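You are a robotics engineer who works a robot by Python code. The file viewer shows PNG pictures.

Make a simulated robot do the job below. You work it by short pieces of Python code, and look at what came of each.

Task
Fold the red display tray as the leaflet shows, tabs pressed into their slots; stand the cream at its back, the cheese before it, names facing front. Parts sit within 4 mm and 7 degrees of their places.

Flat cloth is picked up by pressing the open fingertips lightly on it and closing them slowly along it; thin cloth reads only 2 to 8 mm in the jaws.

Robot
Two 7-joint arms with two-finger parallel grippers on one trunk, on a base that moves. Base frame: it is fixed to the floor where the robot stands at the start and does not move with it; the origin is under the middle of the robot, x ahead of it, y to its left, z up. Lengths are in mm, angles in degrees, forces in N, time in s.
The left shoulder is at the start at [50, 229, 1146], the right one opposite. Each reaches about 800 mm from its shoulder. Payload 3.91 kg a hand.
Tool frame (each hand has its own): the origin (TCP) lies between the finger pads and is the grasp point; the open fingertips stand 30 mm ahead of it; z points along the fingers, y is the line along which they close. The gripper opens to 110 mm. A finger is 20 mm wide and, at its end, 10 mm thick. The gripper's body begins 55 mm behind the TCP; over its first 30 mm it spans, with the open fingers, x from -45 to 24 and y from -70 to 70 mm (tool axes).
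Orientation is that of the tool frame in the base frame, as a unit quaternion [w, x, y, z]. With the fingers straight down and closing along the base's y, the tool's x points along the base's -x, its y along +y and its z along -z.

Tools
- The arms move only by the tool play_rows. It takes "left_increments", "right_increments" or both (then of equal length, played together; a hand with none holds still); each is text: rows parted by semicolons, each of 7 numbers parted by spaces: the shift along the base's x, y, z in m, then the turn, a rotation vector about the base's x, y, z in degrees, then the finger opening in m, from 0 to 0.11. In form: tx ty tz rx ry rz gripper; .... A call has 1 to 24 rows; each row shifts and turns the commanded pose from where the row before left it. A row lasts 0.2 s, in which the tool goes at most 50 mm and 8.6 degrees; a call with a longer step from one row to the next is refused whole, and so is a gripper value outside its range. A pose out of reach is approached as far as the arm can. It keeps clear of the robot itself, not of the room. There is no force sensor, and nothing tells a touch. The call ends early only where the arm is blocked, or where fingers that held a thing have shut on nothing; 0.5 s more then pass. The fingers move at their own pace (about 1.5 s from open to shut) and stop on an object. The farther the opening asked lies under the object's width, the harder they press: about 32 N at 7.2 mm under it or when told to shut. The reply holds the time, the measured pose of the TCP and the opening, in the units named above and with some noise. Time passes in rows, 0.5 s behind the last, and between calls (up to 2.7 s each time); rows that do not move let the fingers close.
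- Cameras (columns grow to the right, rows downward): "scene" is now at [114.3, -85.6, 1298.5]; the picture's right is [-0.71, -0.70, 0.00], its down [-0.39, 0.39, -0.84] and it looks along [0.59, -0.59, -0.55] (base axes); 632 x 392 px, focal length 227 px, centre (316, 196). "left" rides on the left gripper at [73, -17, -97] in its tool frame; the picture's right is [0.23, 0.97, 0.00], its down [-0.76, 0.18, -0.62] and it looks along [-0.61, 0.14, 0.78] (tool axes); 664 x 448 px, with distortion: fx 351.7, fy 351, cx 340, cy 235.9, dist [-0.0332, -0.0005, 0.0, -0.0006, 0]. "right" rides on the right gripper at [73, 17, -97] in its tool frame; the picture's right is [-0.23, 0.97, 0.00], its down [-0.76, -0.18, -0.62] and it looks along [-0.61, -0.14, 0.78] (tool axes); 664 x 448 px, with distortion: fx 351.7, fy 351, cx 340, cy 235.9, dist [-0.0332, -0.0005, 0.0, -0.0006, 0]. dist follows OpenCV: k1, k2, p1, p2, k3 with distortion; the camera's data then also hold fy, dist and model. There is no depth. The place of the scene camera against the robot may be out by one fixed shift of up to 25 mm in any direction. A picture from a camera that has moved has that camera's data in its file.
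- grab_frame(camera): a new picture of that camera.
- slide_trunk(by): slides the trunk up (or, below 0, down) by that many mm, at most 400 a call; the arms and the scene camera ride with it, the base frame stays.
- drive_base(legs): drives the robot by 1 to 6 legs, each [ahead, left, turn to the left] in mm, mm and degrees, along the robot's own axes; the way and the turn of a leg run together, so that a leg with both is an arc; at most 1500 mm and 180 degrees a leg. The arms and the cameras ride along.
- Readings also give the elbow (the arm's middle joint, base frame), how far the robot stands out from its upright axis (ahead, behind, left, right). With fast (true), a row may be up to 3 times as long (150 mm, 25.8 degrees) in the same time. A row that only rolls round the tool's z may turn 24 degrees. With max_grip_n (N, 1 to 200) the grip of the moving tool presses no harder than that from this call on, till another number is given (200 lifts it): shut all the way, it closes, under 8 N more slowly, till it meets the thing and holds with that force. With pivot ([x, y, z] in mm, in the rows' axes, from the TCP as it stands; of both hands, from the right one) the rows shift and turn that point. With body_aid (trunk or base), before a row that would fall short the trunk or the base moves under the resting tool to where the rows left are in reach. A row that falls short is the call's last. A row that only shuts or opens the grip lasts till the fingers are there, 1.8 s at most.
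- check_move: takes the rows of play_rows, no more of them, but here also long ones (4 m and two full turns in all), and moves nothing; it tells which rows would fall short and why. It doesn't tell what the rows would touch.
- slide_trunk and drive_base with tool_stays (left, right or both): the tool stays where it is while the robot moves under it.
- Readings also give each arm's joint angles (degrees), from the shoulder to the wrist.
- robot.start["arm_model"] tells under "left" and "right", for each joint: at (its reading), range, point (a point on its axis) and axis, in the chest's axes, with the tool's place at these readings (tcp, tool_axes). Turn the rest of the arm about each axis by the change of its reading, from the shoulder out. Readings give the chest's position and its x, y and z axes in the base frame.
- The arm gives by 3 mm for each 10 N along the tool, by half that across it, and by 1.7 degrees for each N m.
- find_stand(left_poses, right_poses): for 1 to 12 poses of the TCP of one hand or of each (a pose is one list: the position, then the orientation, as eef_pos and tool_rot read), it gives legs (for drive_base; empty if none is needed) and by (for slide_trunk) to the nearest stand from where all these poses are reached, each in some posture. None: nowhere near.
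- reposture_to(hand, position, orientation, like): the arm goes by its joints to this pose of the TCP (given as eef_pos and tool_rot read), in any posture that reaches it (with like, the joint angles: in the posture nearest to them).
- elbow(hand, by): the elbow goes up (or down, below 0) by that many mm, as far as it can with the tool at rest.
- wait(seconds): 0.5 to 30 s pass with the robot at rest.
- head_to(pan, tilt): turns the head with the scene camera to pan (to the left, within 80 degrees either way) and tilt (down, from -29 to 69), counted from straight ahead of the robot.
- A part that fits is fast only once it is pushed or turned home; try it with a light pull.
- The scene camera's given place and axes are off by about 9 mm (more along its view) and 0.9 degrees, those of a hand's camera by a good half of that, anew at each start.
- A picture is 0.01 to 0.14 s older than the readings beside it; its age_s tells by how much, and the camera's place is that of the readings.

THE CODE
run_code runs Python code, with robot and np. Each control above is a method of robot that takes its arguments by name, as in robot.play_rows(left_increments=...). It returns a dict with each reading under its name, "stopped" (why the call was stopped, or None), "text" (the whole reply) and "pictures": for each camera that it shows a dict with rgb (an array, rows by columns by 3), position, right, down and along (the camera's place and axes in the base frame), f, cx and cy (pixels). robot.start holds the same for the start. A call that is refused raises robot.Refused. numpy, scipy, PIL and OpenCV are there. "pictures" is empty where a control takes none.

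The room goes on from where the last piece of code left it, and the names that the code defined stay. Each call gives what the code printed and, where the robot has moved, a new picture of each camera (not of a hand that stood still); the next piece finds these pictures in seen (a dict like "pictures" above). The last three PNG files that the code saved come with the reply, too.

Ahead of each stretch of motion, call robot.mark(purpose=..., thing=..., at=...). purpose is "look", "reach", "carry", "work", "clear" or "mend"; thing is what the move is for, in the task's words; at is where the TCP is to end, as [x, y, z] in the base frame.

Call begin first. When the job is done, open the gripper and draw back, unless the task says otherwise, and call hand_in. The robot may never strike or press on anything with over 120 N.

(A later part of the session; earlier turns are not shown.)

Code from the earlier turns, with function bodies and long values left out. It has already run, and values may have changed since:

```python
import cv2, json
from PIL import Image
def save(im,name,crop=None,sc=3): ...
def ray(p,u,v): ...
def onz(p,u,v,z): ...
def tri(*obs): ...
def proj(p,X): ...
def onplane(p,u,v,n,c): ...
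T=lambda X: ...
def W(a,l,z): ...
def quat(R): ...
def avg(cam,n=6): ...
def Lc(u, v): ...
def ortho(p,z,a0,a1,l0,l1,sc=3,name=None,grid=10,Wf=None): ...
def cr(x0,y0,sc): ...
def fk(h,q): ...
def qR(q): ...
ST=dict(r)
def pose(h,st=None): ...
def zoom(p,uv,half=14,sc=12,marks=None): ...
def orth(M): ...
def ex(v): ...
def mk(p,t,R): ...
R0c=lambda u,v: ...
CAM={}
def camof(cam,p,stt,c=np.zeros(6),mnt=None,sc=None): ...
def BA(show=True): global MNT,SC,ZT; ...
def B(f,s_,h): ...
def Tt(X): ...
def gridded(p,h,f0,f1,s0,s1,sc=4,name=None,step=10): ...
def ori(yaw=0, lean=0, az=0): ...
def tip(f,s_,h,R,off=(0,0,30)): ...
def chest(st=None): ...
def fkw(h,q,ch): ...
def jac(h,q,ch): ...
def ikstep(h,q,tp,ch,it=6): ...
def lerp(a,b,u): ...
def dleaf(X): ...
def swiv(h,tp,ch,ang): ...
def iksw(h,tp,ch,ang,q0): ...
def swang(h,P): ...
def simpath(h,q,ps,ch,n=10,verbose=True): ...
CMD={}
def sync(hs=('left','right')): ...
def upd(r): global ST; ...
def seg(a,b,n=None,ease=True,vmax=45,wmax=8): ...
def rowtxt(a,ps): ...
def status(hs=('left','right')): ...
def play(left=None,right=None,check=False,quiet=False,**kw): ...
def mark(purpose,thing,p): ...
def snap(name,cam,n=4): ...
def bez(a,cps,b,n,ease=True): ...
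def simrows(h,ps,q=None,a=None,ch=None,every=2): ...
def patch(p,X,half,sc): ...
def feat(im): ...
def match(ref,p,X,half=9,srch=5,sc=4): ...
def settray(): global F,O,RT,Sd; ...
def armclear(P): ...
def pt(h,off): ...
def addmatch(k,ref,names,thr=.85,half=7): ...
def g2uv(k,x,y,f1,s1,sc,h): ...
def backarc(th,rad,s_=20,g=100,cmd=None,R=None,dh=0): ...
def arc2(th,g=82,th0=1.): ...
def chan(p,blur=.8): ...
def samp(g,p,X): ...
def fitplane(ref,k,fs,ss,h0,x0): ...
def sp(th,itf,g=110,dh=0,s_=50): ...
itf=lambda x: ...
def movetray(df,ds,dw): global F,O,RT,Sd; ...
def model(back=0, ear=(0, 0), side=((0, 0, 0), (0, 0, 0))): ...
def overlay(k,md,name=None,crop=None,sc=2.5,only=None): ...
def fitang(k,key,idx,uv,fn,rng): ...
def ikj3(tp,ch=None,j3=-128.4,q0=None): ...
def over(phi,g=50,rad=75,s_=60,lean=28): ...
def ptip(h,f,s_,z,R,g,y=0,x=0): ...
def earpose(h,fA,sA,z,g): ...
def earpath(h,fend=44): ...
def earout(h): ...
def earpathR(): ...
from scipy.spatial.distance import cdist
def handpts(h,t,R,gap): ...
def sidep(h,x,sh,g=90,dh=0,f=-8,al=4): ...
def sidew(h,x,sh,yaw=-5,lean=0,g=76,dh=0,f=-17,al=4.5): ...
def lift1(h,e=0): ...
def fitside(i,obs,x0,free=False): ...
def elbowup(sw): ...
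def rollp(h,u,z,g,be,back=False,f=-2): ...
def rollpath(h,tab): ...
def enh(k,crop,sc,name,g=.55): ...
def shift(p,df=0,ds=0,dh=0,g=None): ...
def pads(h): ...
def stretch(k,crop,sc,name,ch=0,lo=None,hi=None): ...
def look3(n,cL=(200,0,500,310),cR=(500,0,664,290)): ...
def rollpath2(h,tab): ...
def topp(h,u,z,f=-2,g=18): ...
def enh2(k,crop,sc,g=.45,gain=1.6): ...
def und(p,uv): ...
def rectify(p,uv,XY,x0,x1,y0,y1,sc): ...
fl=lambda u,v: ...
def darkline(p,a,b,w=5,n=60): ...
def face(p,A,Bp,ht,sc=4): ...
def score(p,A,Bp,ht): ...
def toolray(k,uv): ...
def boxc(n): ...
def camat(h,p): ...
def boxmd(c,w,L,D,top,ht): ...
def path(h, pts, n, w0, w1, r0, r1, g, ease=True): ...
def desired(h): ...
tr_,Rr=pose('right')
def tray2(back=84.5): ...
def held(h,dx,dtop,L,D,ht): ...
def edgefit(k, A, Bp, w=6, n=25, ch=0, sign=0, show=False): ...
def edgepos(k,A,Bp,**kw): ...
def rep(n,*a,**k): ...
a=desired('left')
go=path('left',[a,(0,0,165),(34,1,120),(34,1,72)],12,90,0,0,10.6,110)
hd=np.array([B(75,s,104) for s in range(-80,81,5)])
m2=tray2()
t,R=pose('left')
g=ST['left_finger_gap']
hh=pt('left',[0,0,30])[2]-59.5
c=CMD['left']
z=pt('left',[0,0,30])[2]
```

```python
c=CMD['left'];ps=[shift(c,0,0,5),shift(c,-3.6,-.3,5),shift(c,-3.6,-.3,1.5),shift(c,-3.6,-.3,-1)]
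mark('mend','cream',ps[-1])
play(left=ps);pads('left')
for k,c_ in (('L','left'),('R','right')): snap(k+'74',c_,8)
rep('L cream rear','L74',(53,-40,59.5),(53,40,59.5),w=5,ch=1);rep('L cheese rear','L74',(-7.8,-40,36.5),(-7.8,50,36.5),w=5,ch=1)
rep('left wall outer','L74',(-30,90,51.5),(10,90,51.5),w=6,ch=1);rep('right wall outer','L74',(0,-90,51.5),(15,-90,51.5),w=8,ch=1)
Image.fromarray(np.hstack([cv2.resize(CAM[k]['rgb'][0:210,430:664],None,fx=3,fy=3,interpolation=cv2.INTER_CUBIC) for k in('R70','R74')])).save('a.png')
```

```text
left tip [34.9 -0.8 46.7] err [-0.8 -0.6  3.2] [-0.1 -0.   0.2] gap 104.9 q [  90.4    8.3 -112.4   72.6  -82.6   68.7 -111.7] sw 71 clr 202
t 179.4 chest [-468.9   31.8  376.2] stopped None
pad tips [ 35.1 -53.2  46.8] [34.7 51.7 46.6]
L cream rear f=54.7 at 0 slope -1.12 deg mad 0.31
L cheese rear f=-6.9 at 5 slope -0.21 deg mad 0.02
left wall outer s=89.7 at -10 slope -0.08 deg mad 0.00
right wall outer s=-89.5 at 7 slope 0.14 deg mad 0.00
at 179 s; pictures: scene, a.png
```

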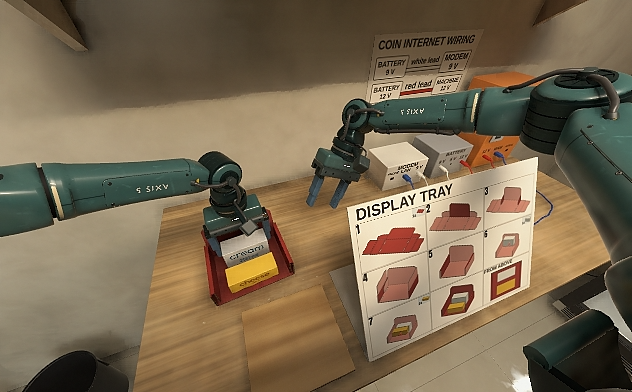

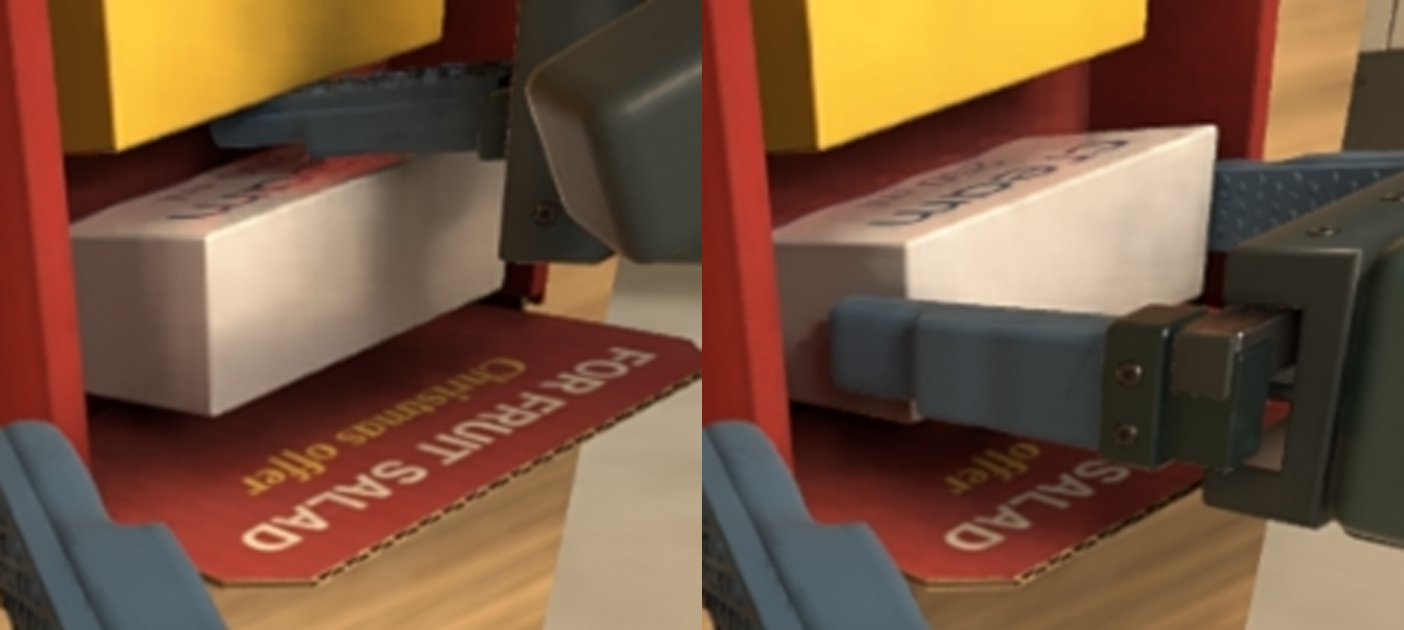

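```python
c=CMD['left'];ps=[shift(c,-1.2,.3,-.5),shift(c,-1.2,.3,-2)]
mark('mend','cream',ps[-1])
play(left=ps);pads('left')
c=CMD['left'];out=[shift(c,0,0,5,110),shift(c,0,0,14,110),shift(c,0,0,26,110),shift(c,0,0,42,110)]
a=desired('left')+[0,0,42]
out+=path('left',[a,a+[0,0,50],(-15,0,175)],5,0,0,0,1,110)
mark('clear','cream',out[-1])
play(left=[shift(c,g=110)]);pads('left')
play(left=out)
for k,c_ in (('L','left'),('R','right'),('S','scene')): snap(k+'75',c_,12)
m2=tray2();m2.update(boxmd((-30,0),90,109.5,44.4,36.5,33.5));m2.update({k+'c':v for k,v in boxmd((32,0),90,105,41.5,59.5,56.5).items()})
overlay('L75',m2,'a.png',(170,0,520,230),4,only=('floor','top','boxtop','back'));overlay('R75',m2,'b.png',(350,0,664,260),4,only=('top','boxtop','back'))
save(CAM['S75'],'c.png',(180,180,330,315),7)
```

```text
left tip [34.5  0.3 44.7] err [-0.   0.2  3.2] [-0.1 -0.1  0.1] gap 104.9 q [  90.4    8.4 -112.5   73.   -82.8   68.6 -111.4] sw 71 clr 201
t 180.0 chest [-469.1   31.9  376.2] stopped None
pad tips [ 34.5 -52.1  44.8] [34.4 52.8 44.6]
left tip [33.8 -0.  42.7] err [-0.7 -0.1  1.2] [0.  0.  0.1] gap 110.0 q [  90.1    8.3 -112.6   73.   -83.    68.4 -111.3] sw 71 clr 199
t 180.6 chest [-469.    31.8  376.1] stopped None
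pad tips [ 33.9 -55.   42.7] [33.8 55.  42.7]
left tip [-12.8  -0.6 173.3] err [0.4 0.6 0.8] [-0.1 -0.1  0.1] gap 110.0 q [ 105.1   14.  -106.1   89.6  -75.1   78.  -102.6] sw 71 clr 206
t 182.9 chest [-469.9   32.4  376.7] stopped None
at 183 s; pictures: scene, left, a.png, b.png, c.png
```

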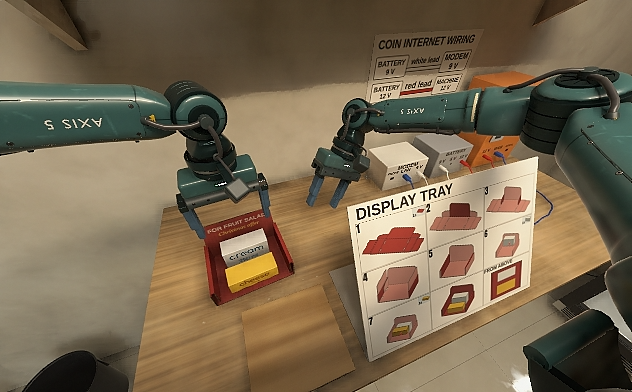

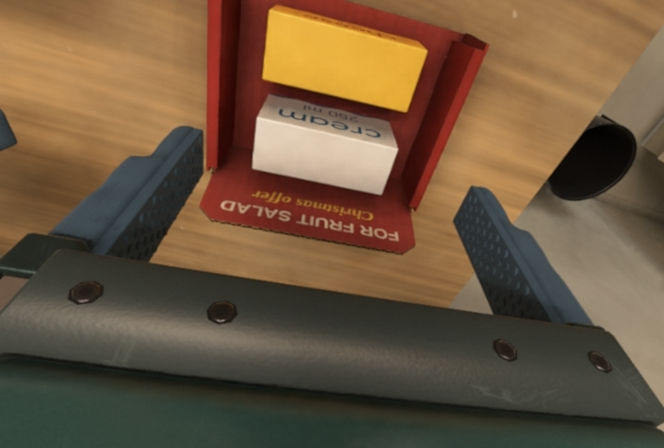

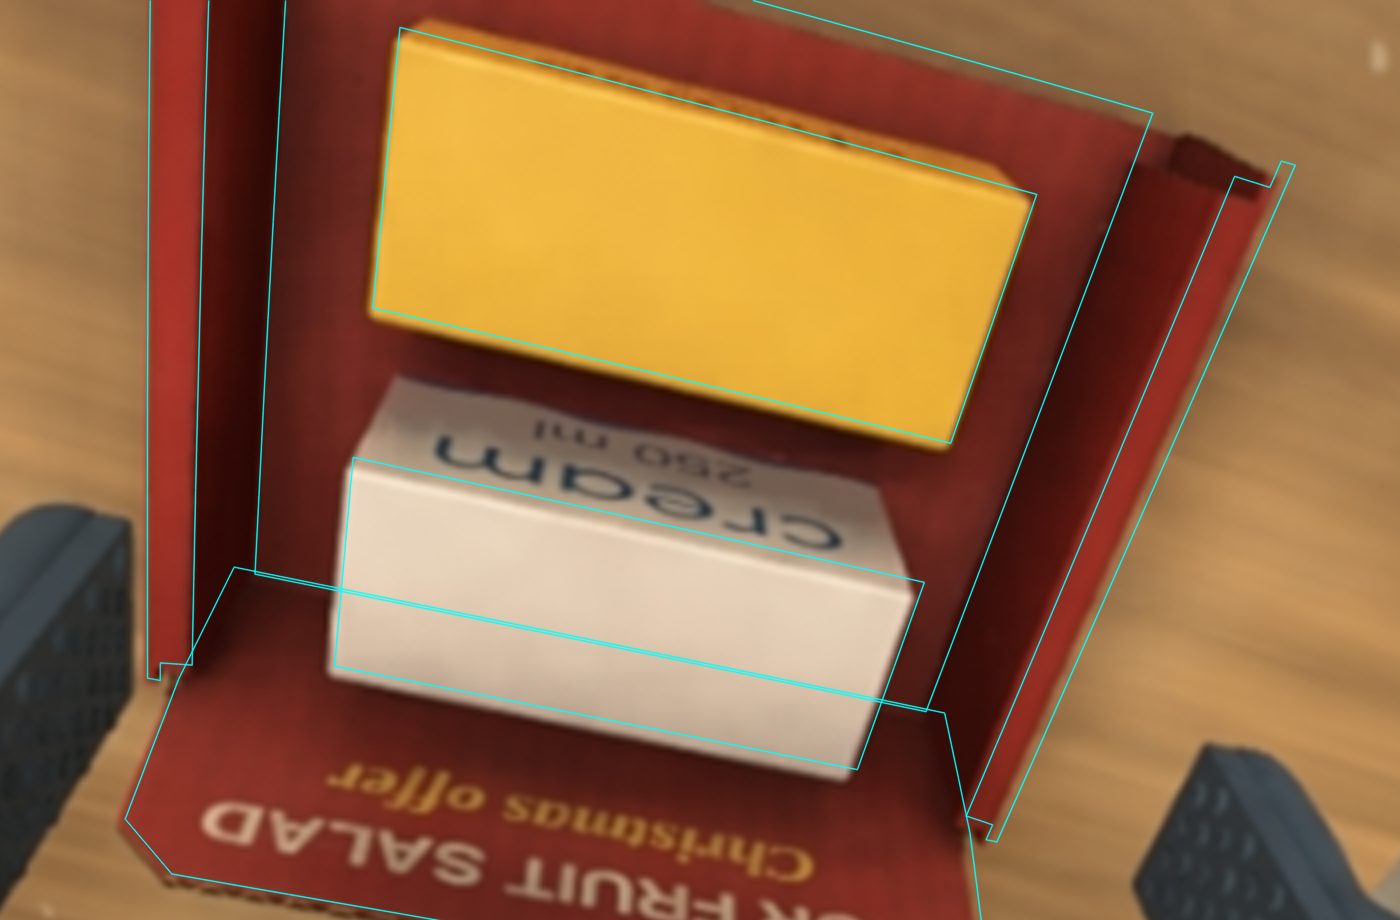

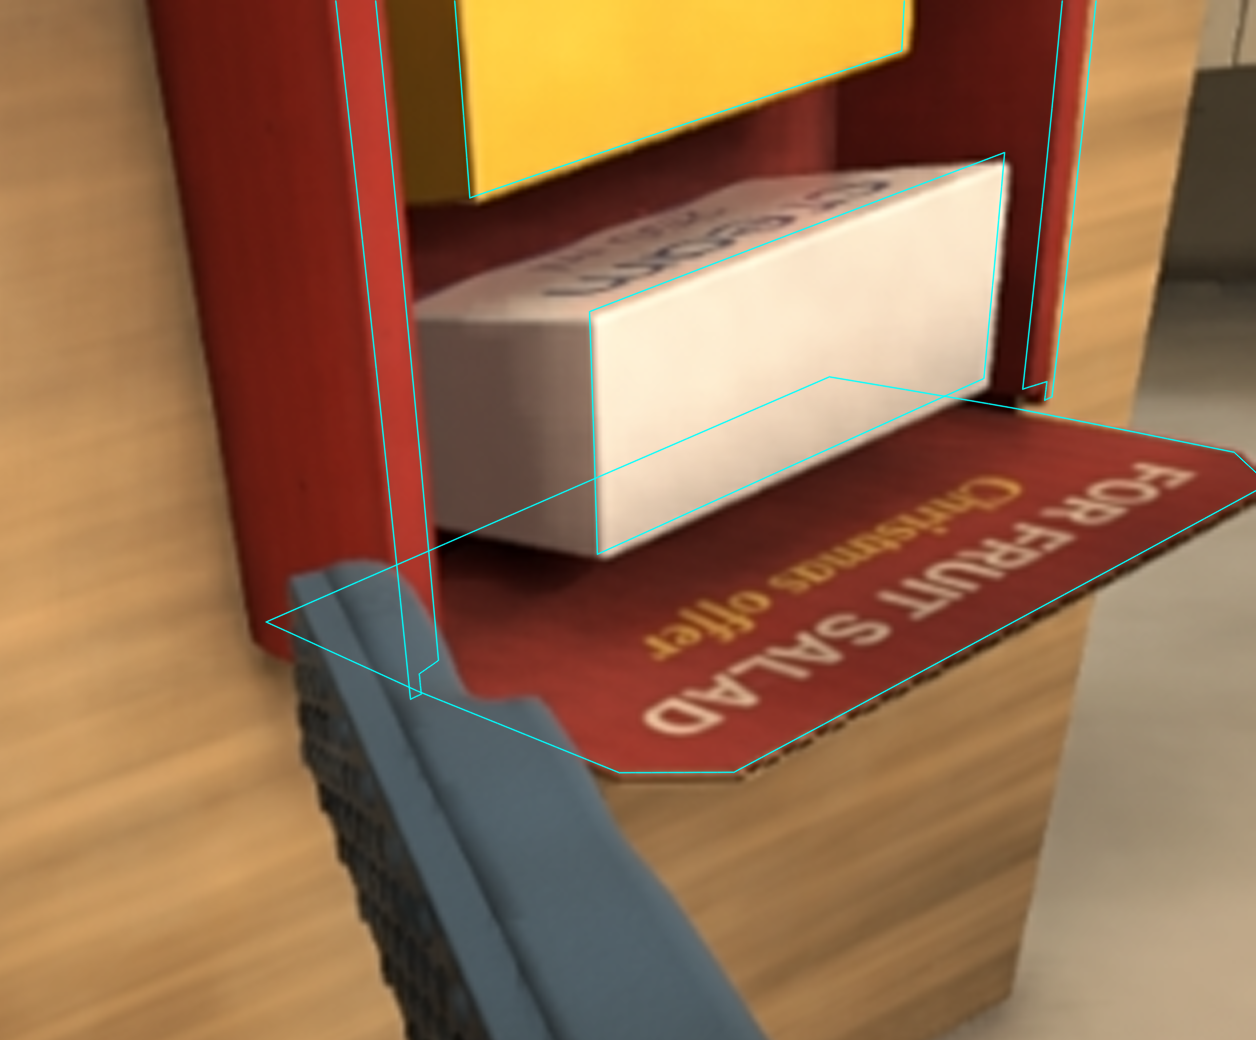

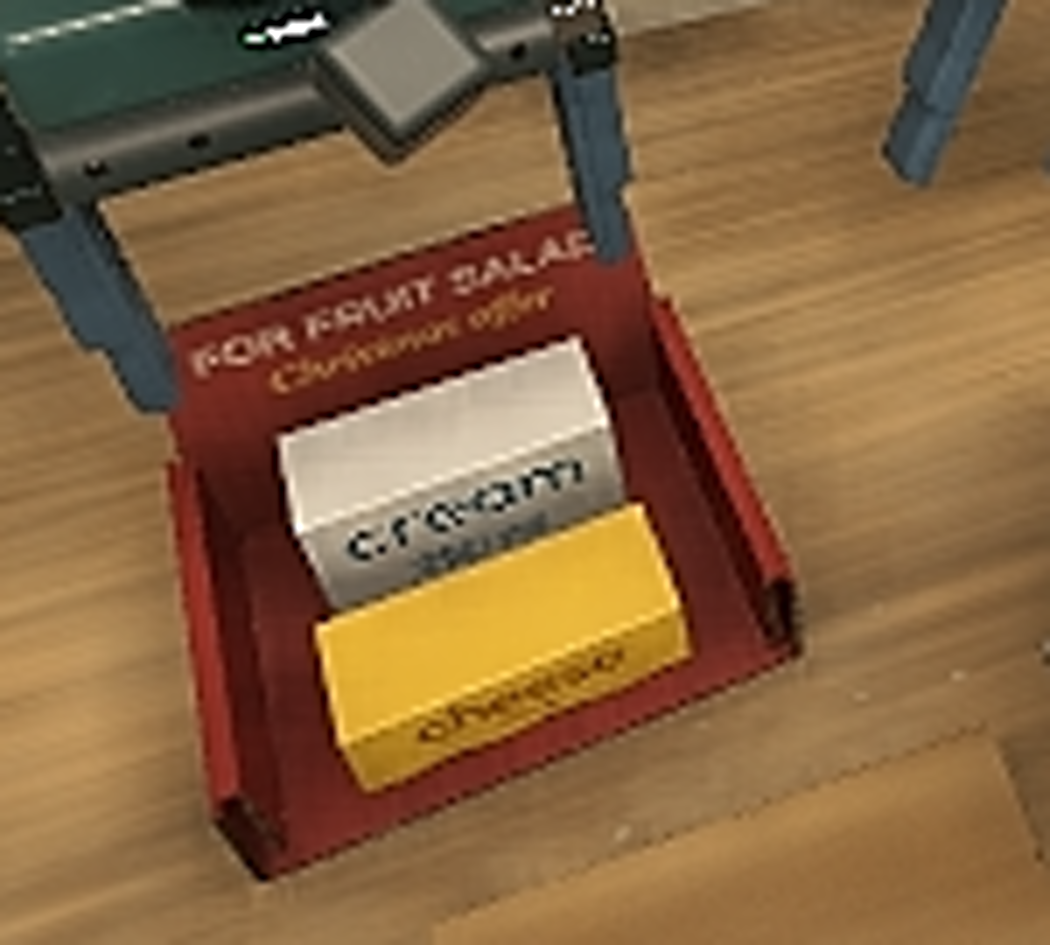

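```python
k='L75'
rep('front edge',k,(-65,5,3),(-65,75,3),ch=1)
rep('left outer',k,(-55,88,51.5),(55,88,51.5),ch=1);rep('right outer',k,(-40,-90,51.5),(55,-90,51.5),ch=1,w=4)
rep('left foot',k,(-55,78.5,3.3),(50,78.5,3.3),w=4);rep('right foot',k,(-45,-80,3.3),(50,-80,3.3),w=4)
rep('cream rear',k,(55,-45,59.5),(55,45,59.5),ch=1);rep('cream left',k,(17,51,59.5),(51,51,59.5),ch=1,w=4);rep('cream right',k,(17,-53,59.5),(51,-53,59.5),ch=1,w=4)
rep('cheese rear',k,(-6,-48,36.5),(-6,48,36.5),ch=1);rep('cheese left',k,(-46,54.5,36.5),(-10,54.5,36.5),ch=1,w=4);rep('cheese right',k,(-46,-55,36.5),(-10,-55,36.5),ch=1,w=4)
# back panel: its top edge against the floor's front edge, seen from above
for k,uv in (('L66',(163,20)),('L66',(176,230))): print(k,Tt(onz(CAM[k],*uv,O[2]+104)))
enh('L75',(410,20,500,130),9,'a.png',.5);enh('R75',(535,0,640,115),9,'b.png',.45)
```

```text
front edge f=-64.0 at 40 slope 0.03 deg mad 0.00
left outer s=88.2 at 0 slope -0.15 deg mad 0.06
right outer s=-90.0 at 8 slope -0.26 deg mad 0.09
left foot s=78.8 at -2 slope -0.16 deg mad 0.23
right foot s=-79.9 at 2 slope -0.13 deg mad 0.08
cream rear f=55.6 at 0 slope 0.52 deg mad 0.06
cream left s=51.6 at 34 slope 0.05 deg mad 0.00
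cream right s=-53.6 at 34 slope -0.48 deg mad 0.09
cheese rear f=-6.0 at -0 slope -0.00 deg mad 0.00
cheese left s=54.7 at -28 slope 0.02 deg mad 0.00
cheese right s=-55.2 at -28 slope -0.02 deg mad 0.00
L66 [ 74.2 -56.7 104. ]
L66 [ 74.4 -13.7 104. ]
at 183 s; pictures: a.png, b.png
```

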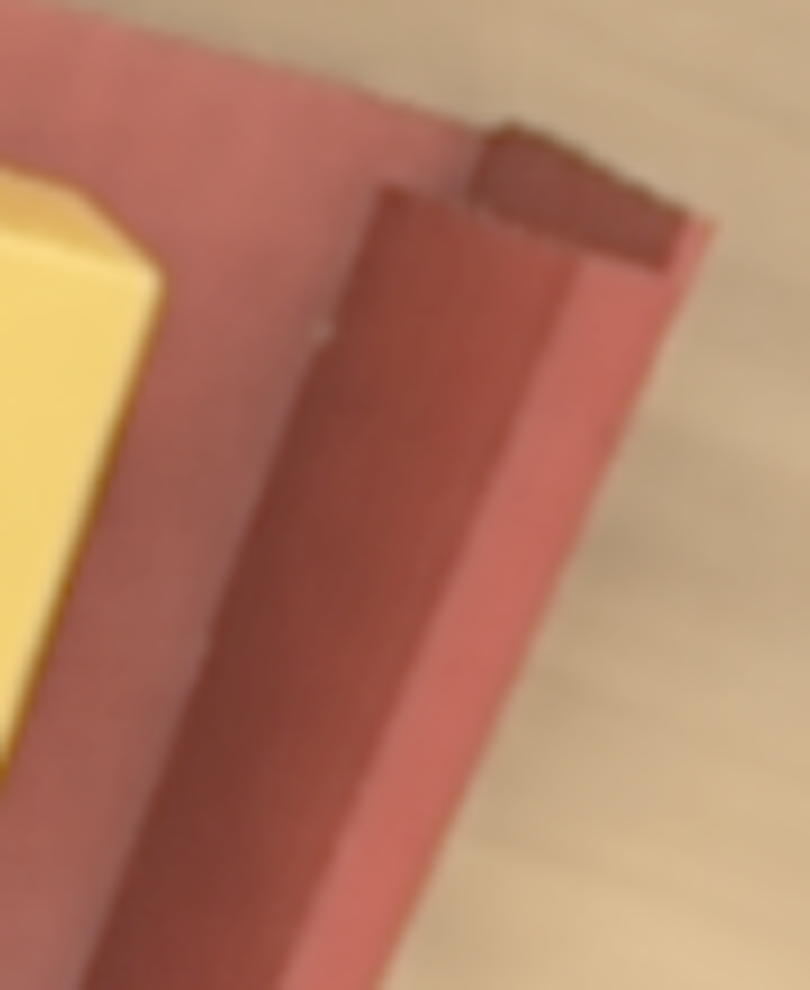

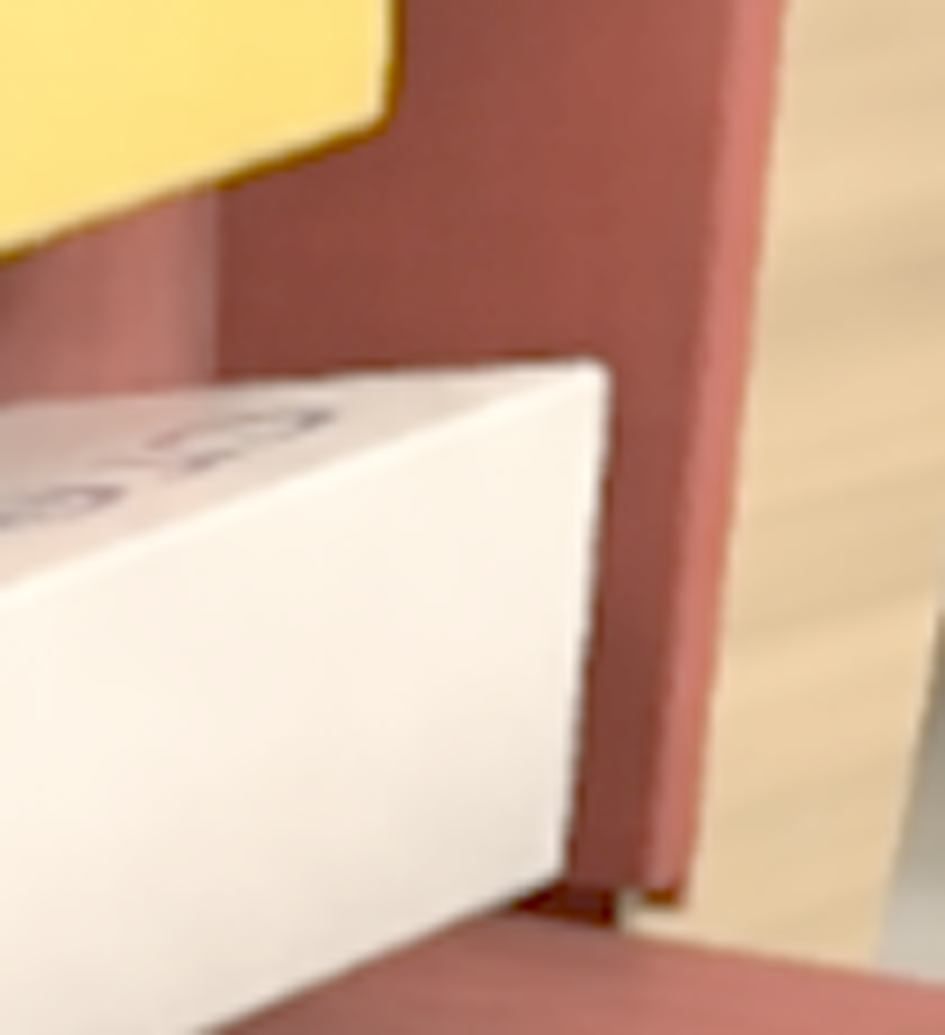

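Request:
hand_in()

```text
Handed in.
```

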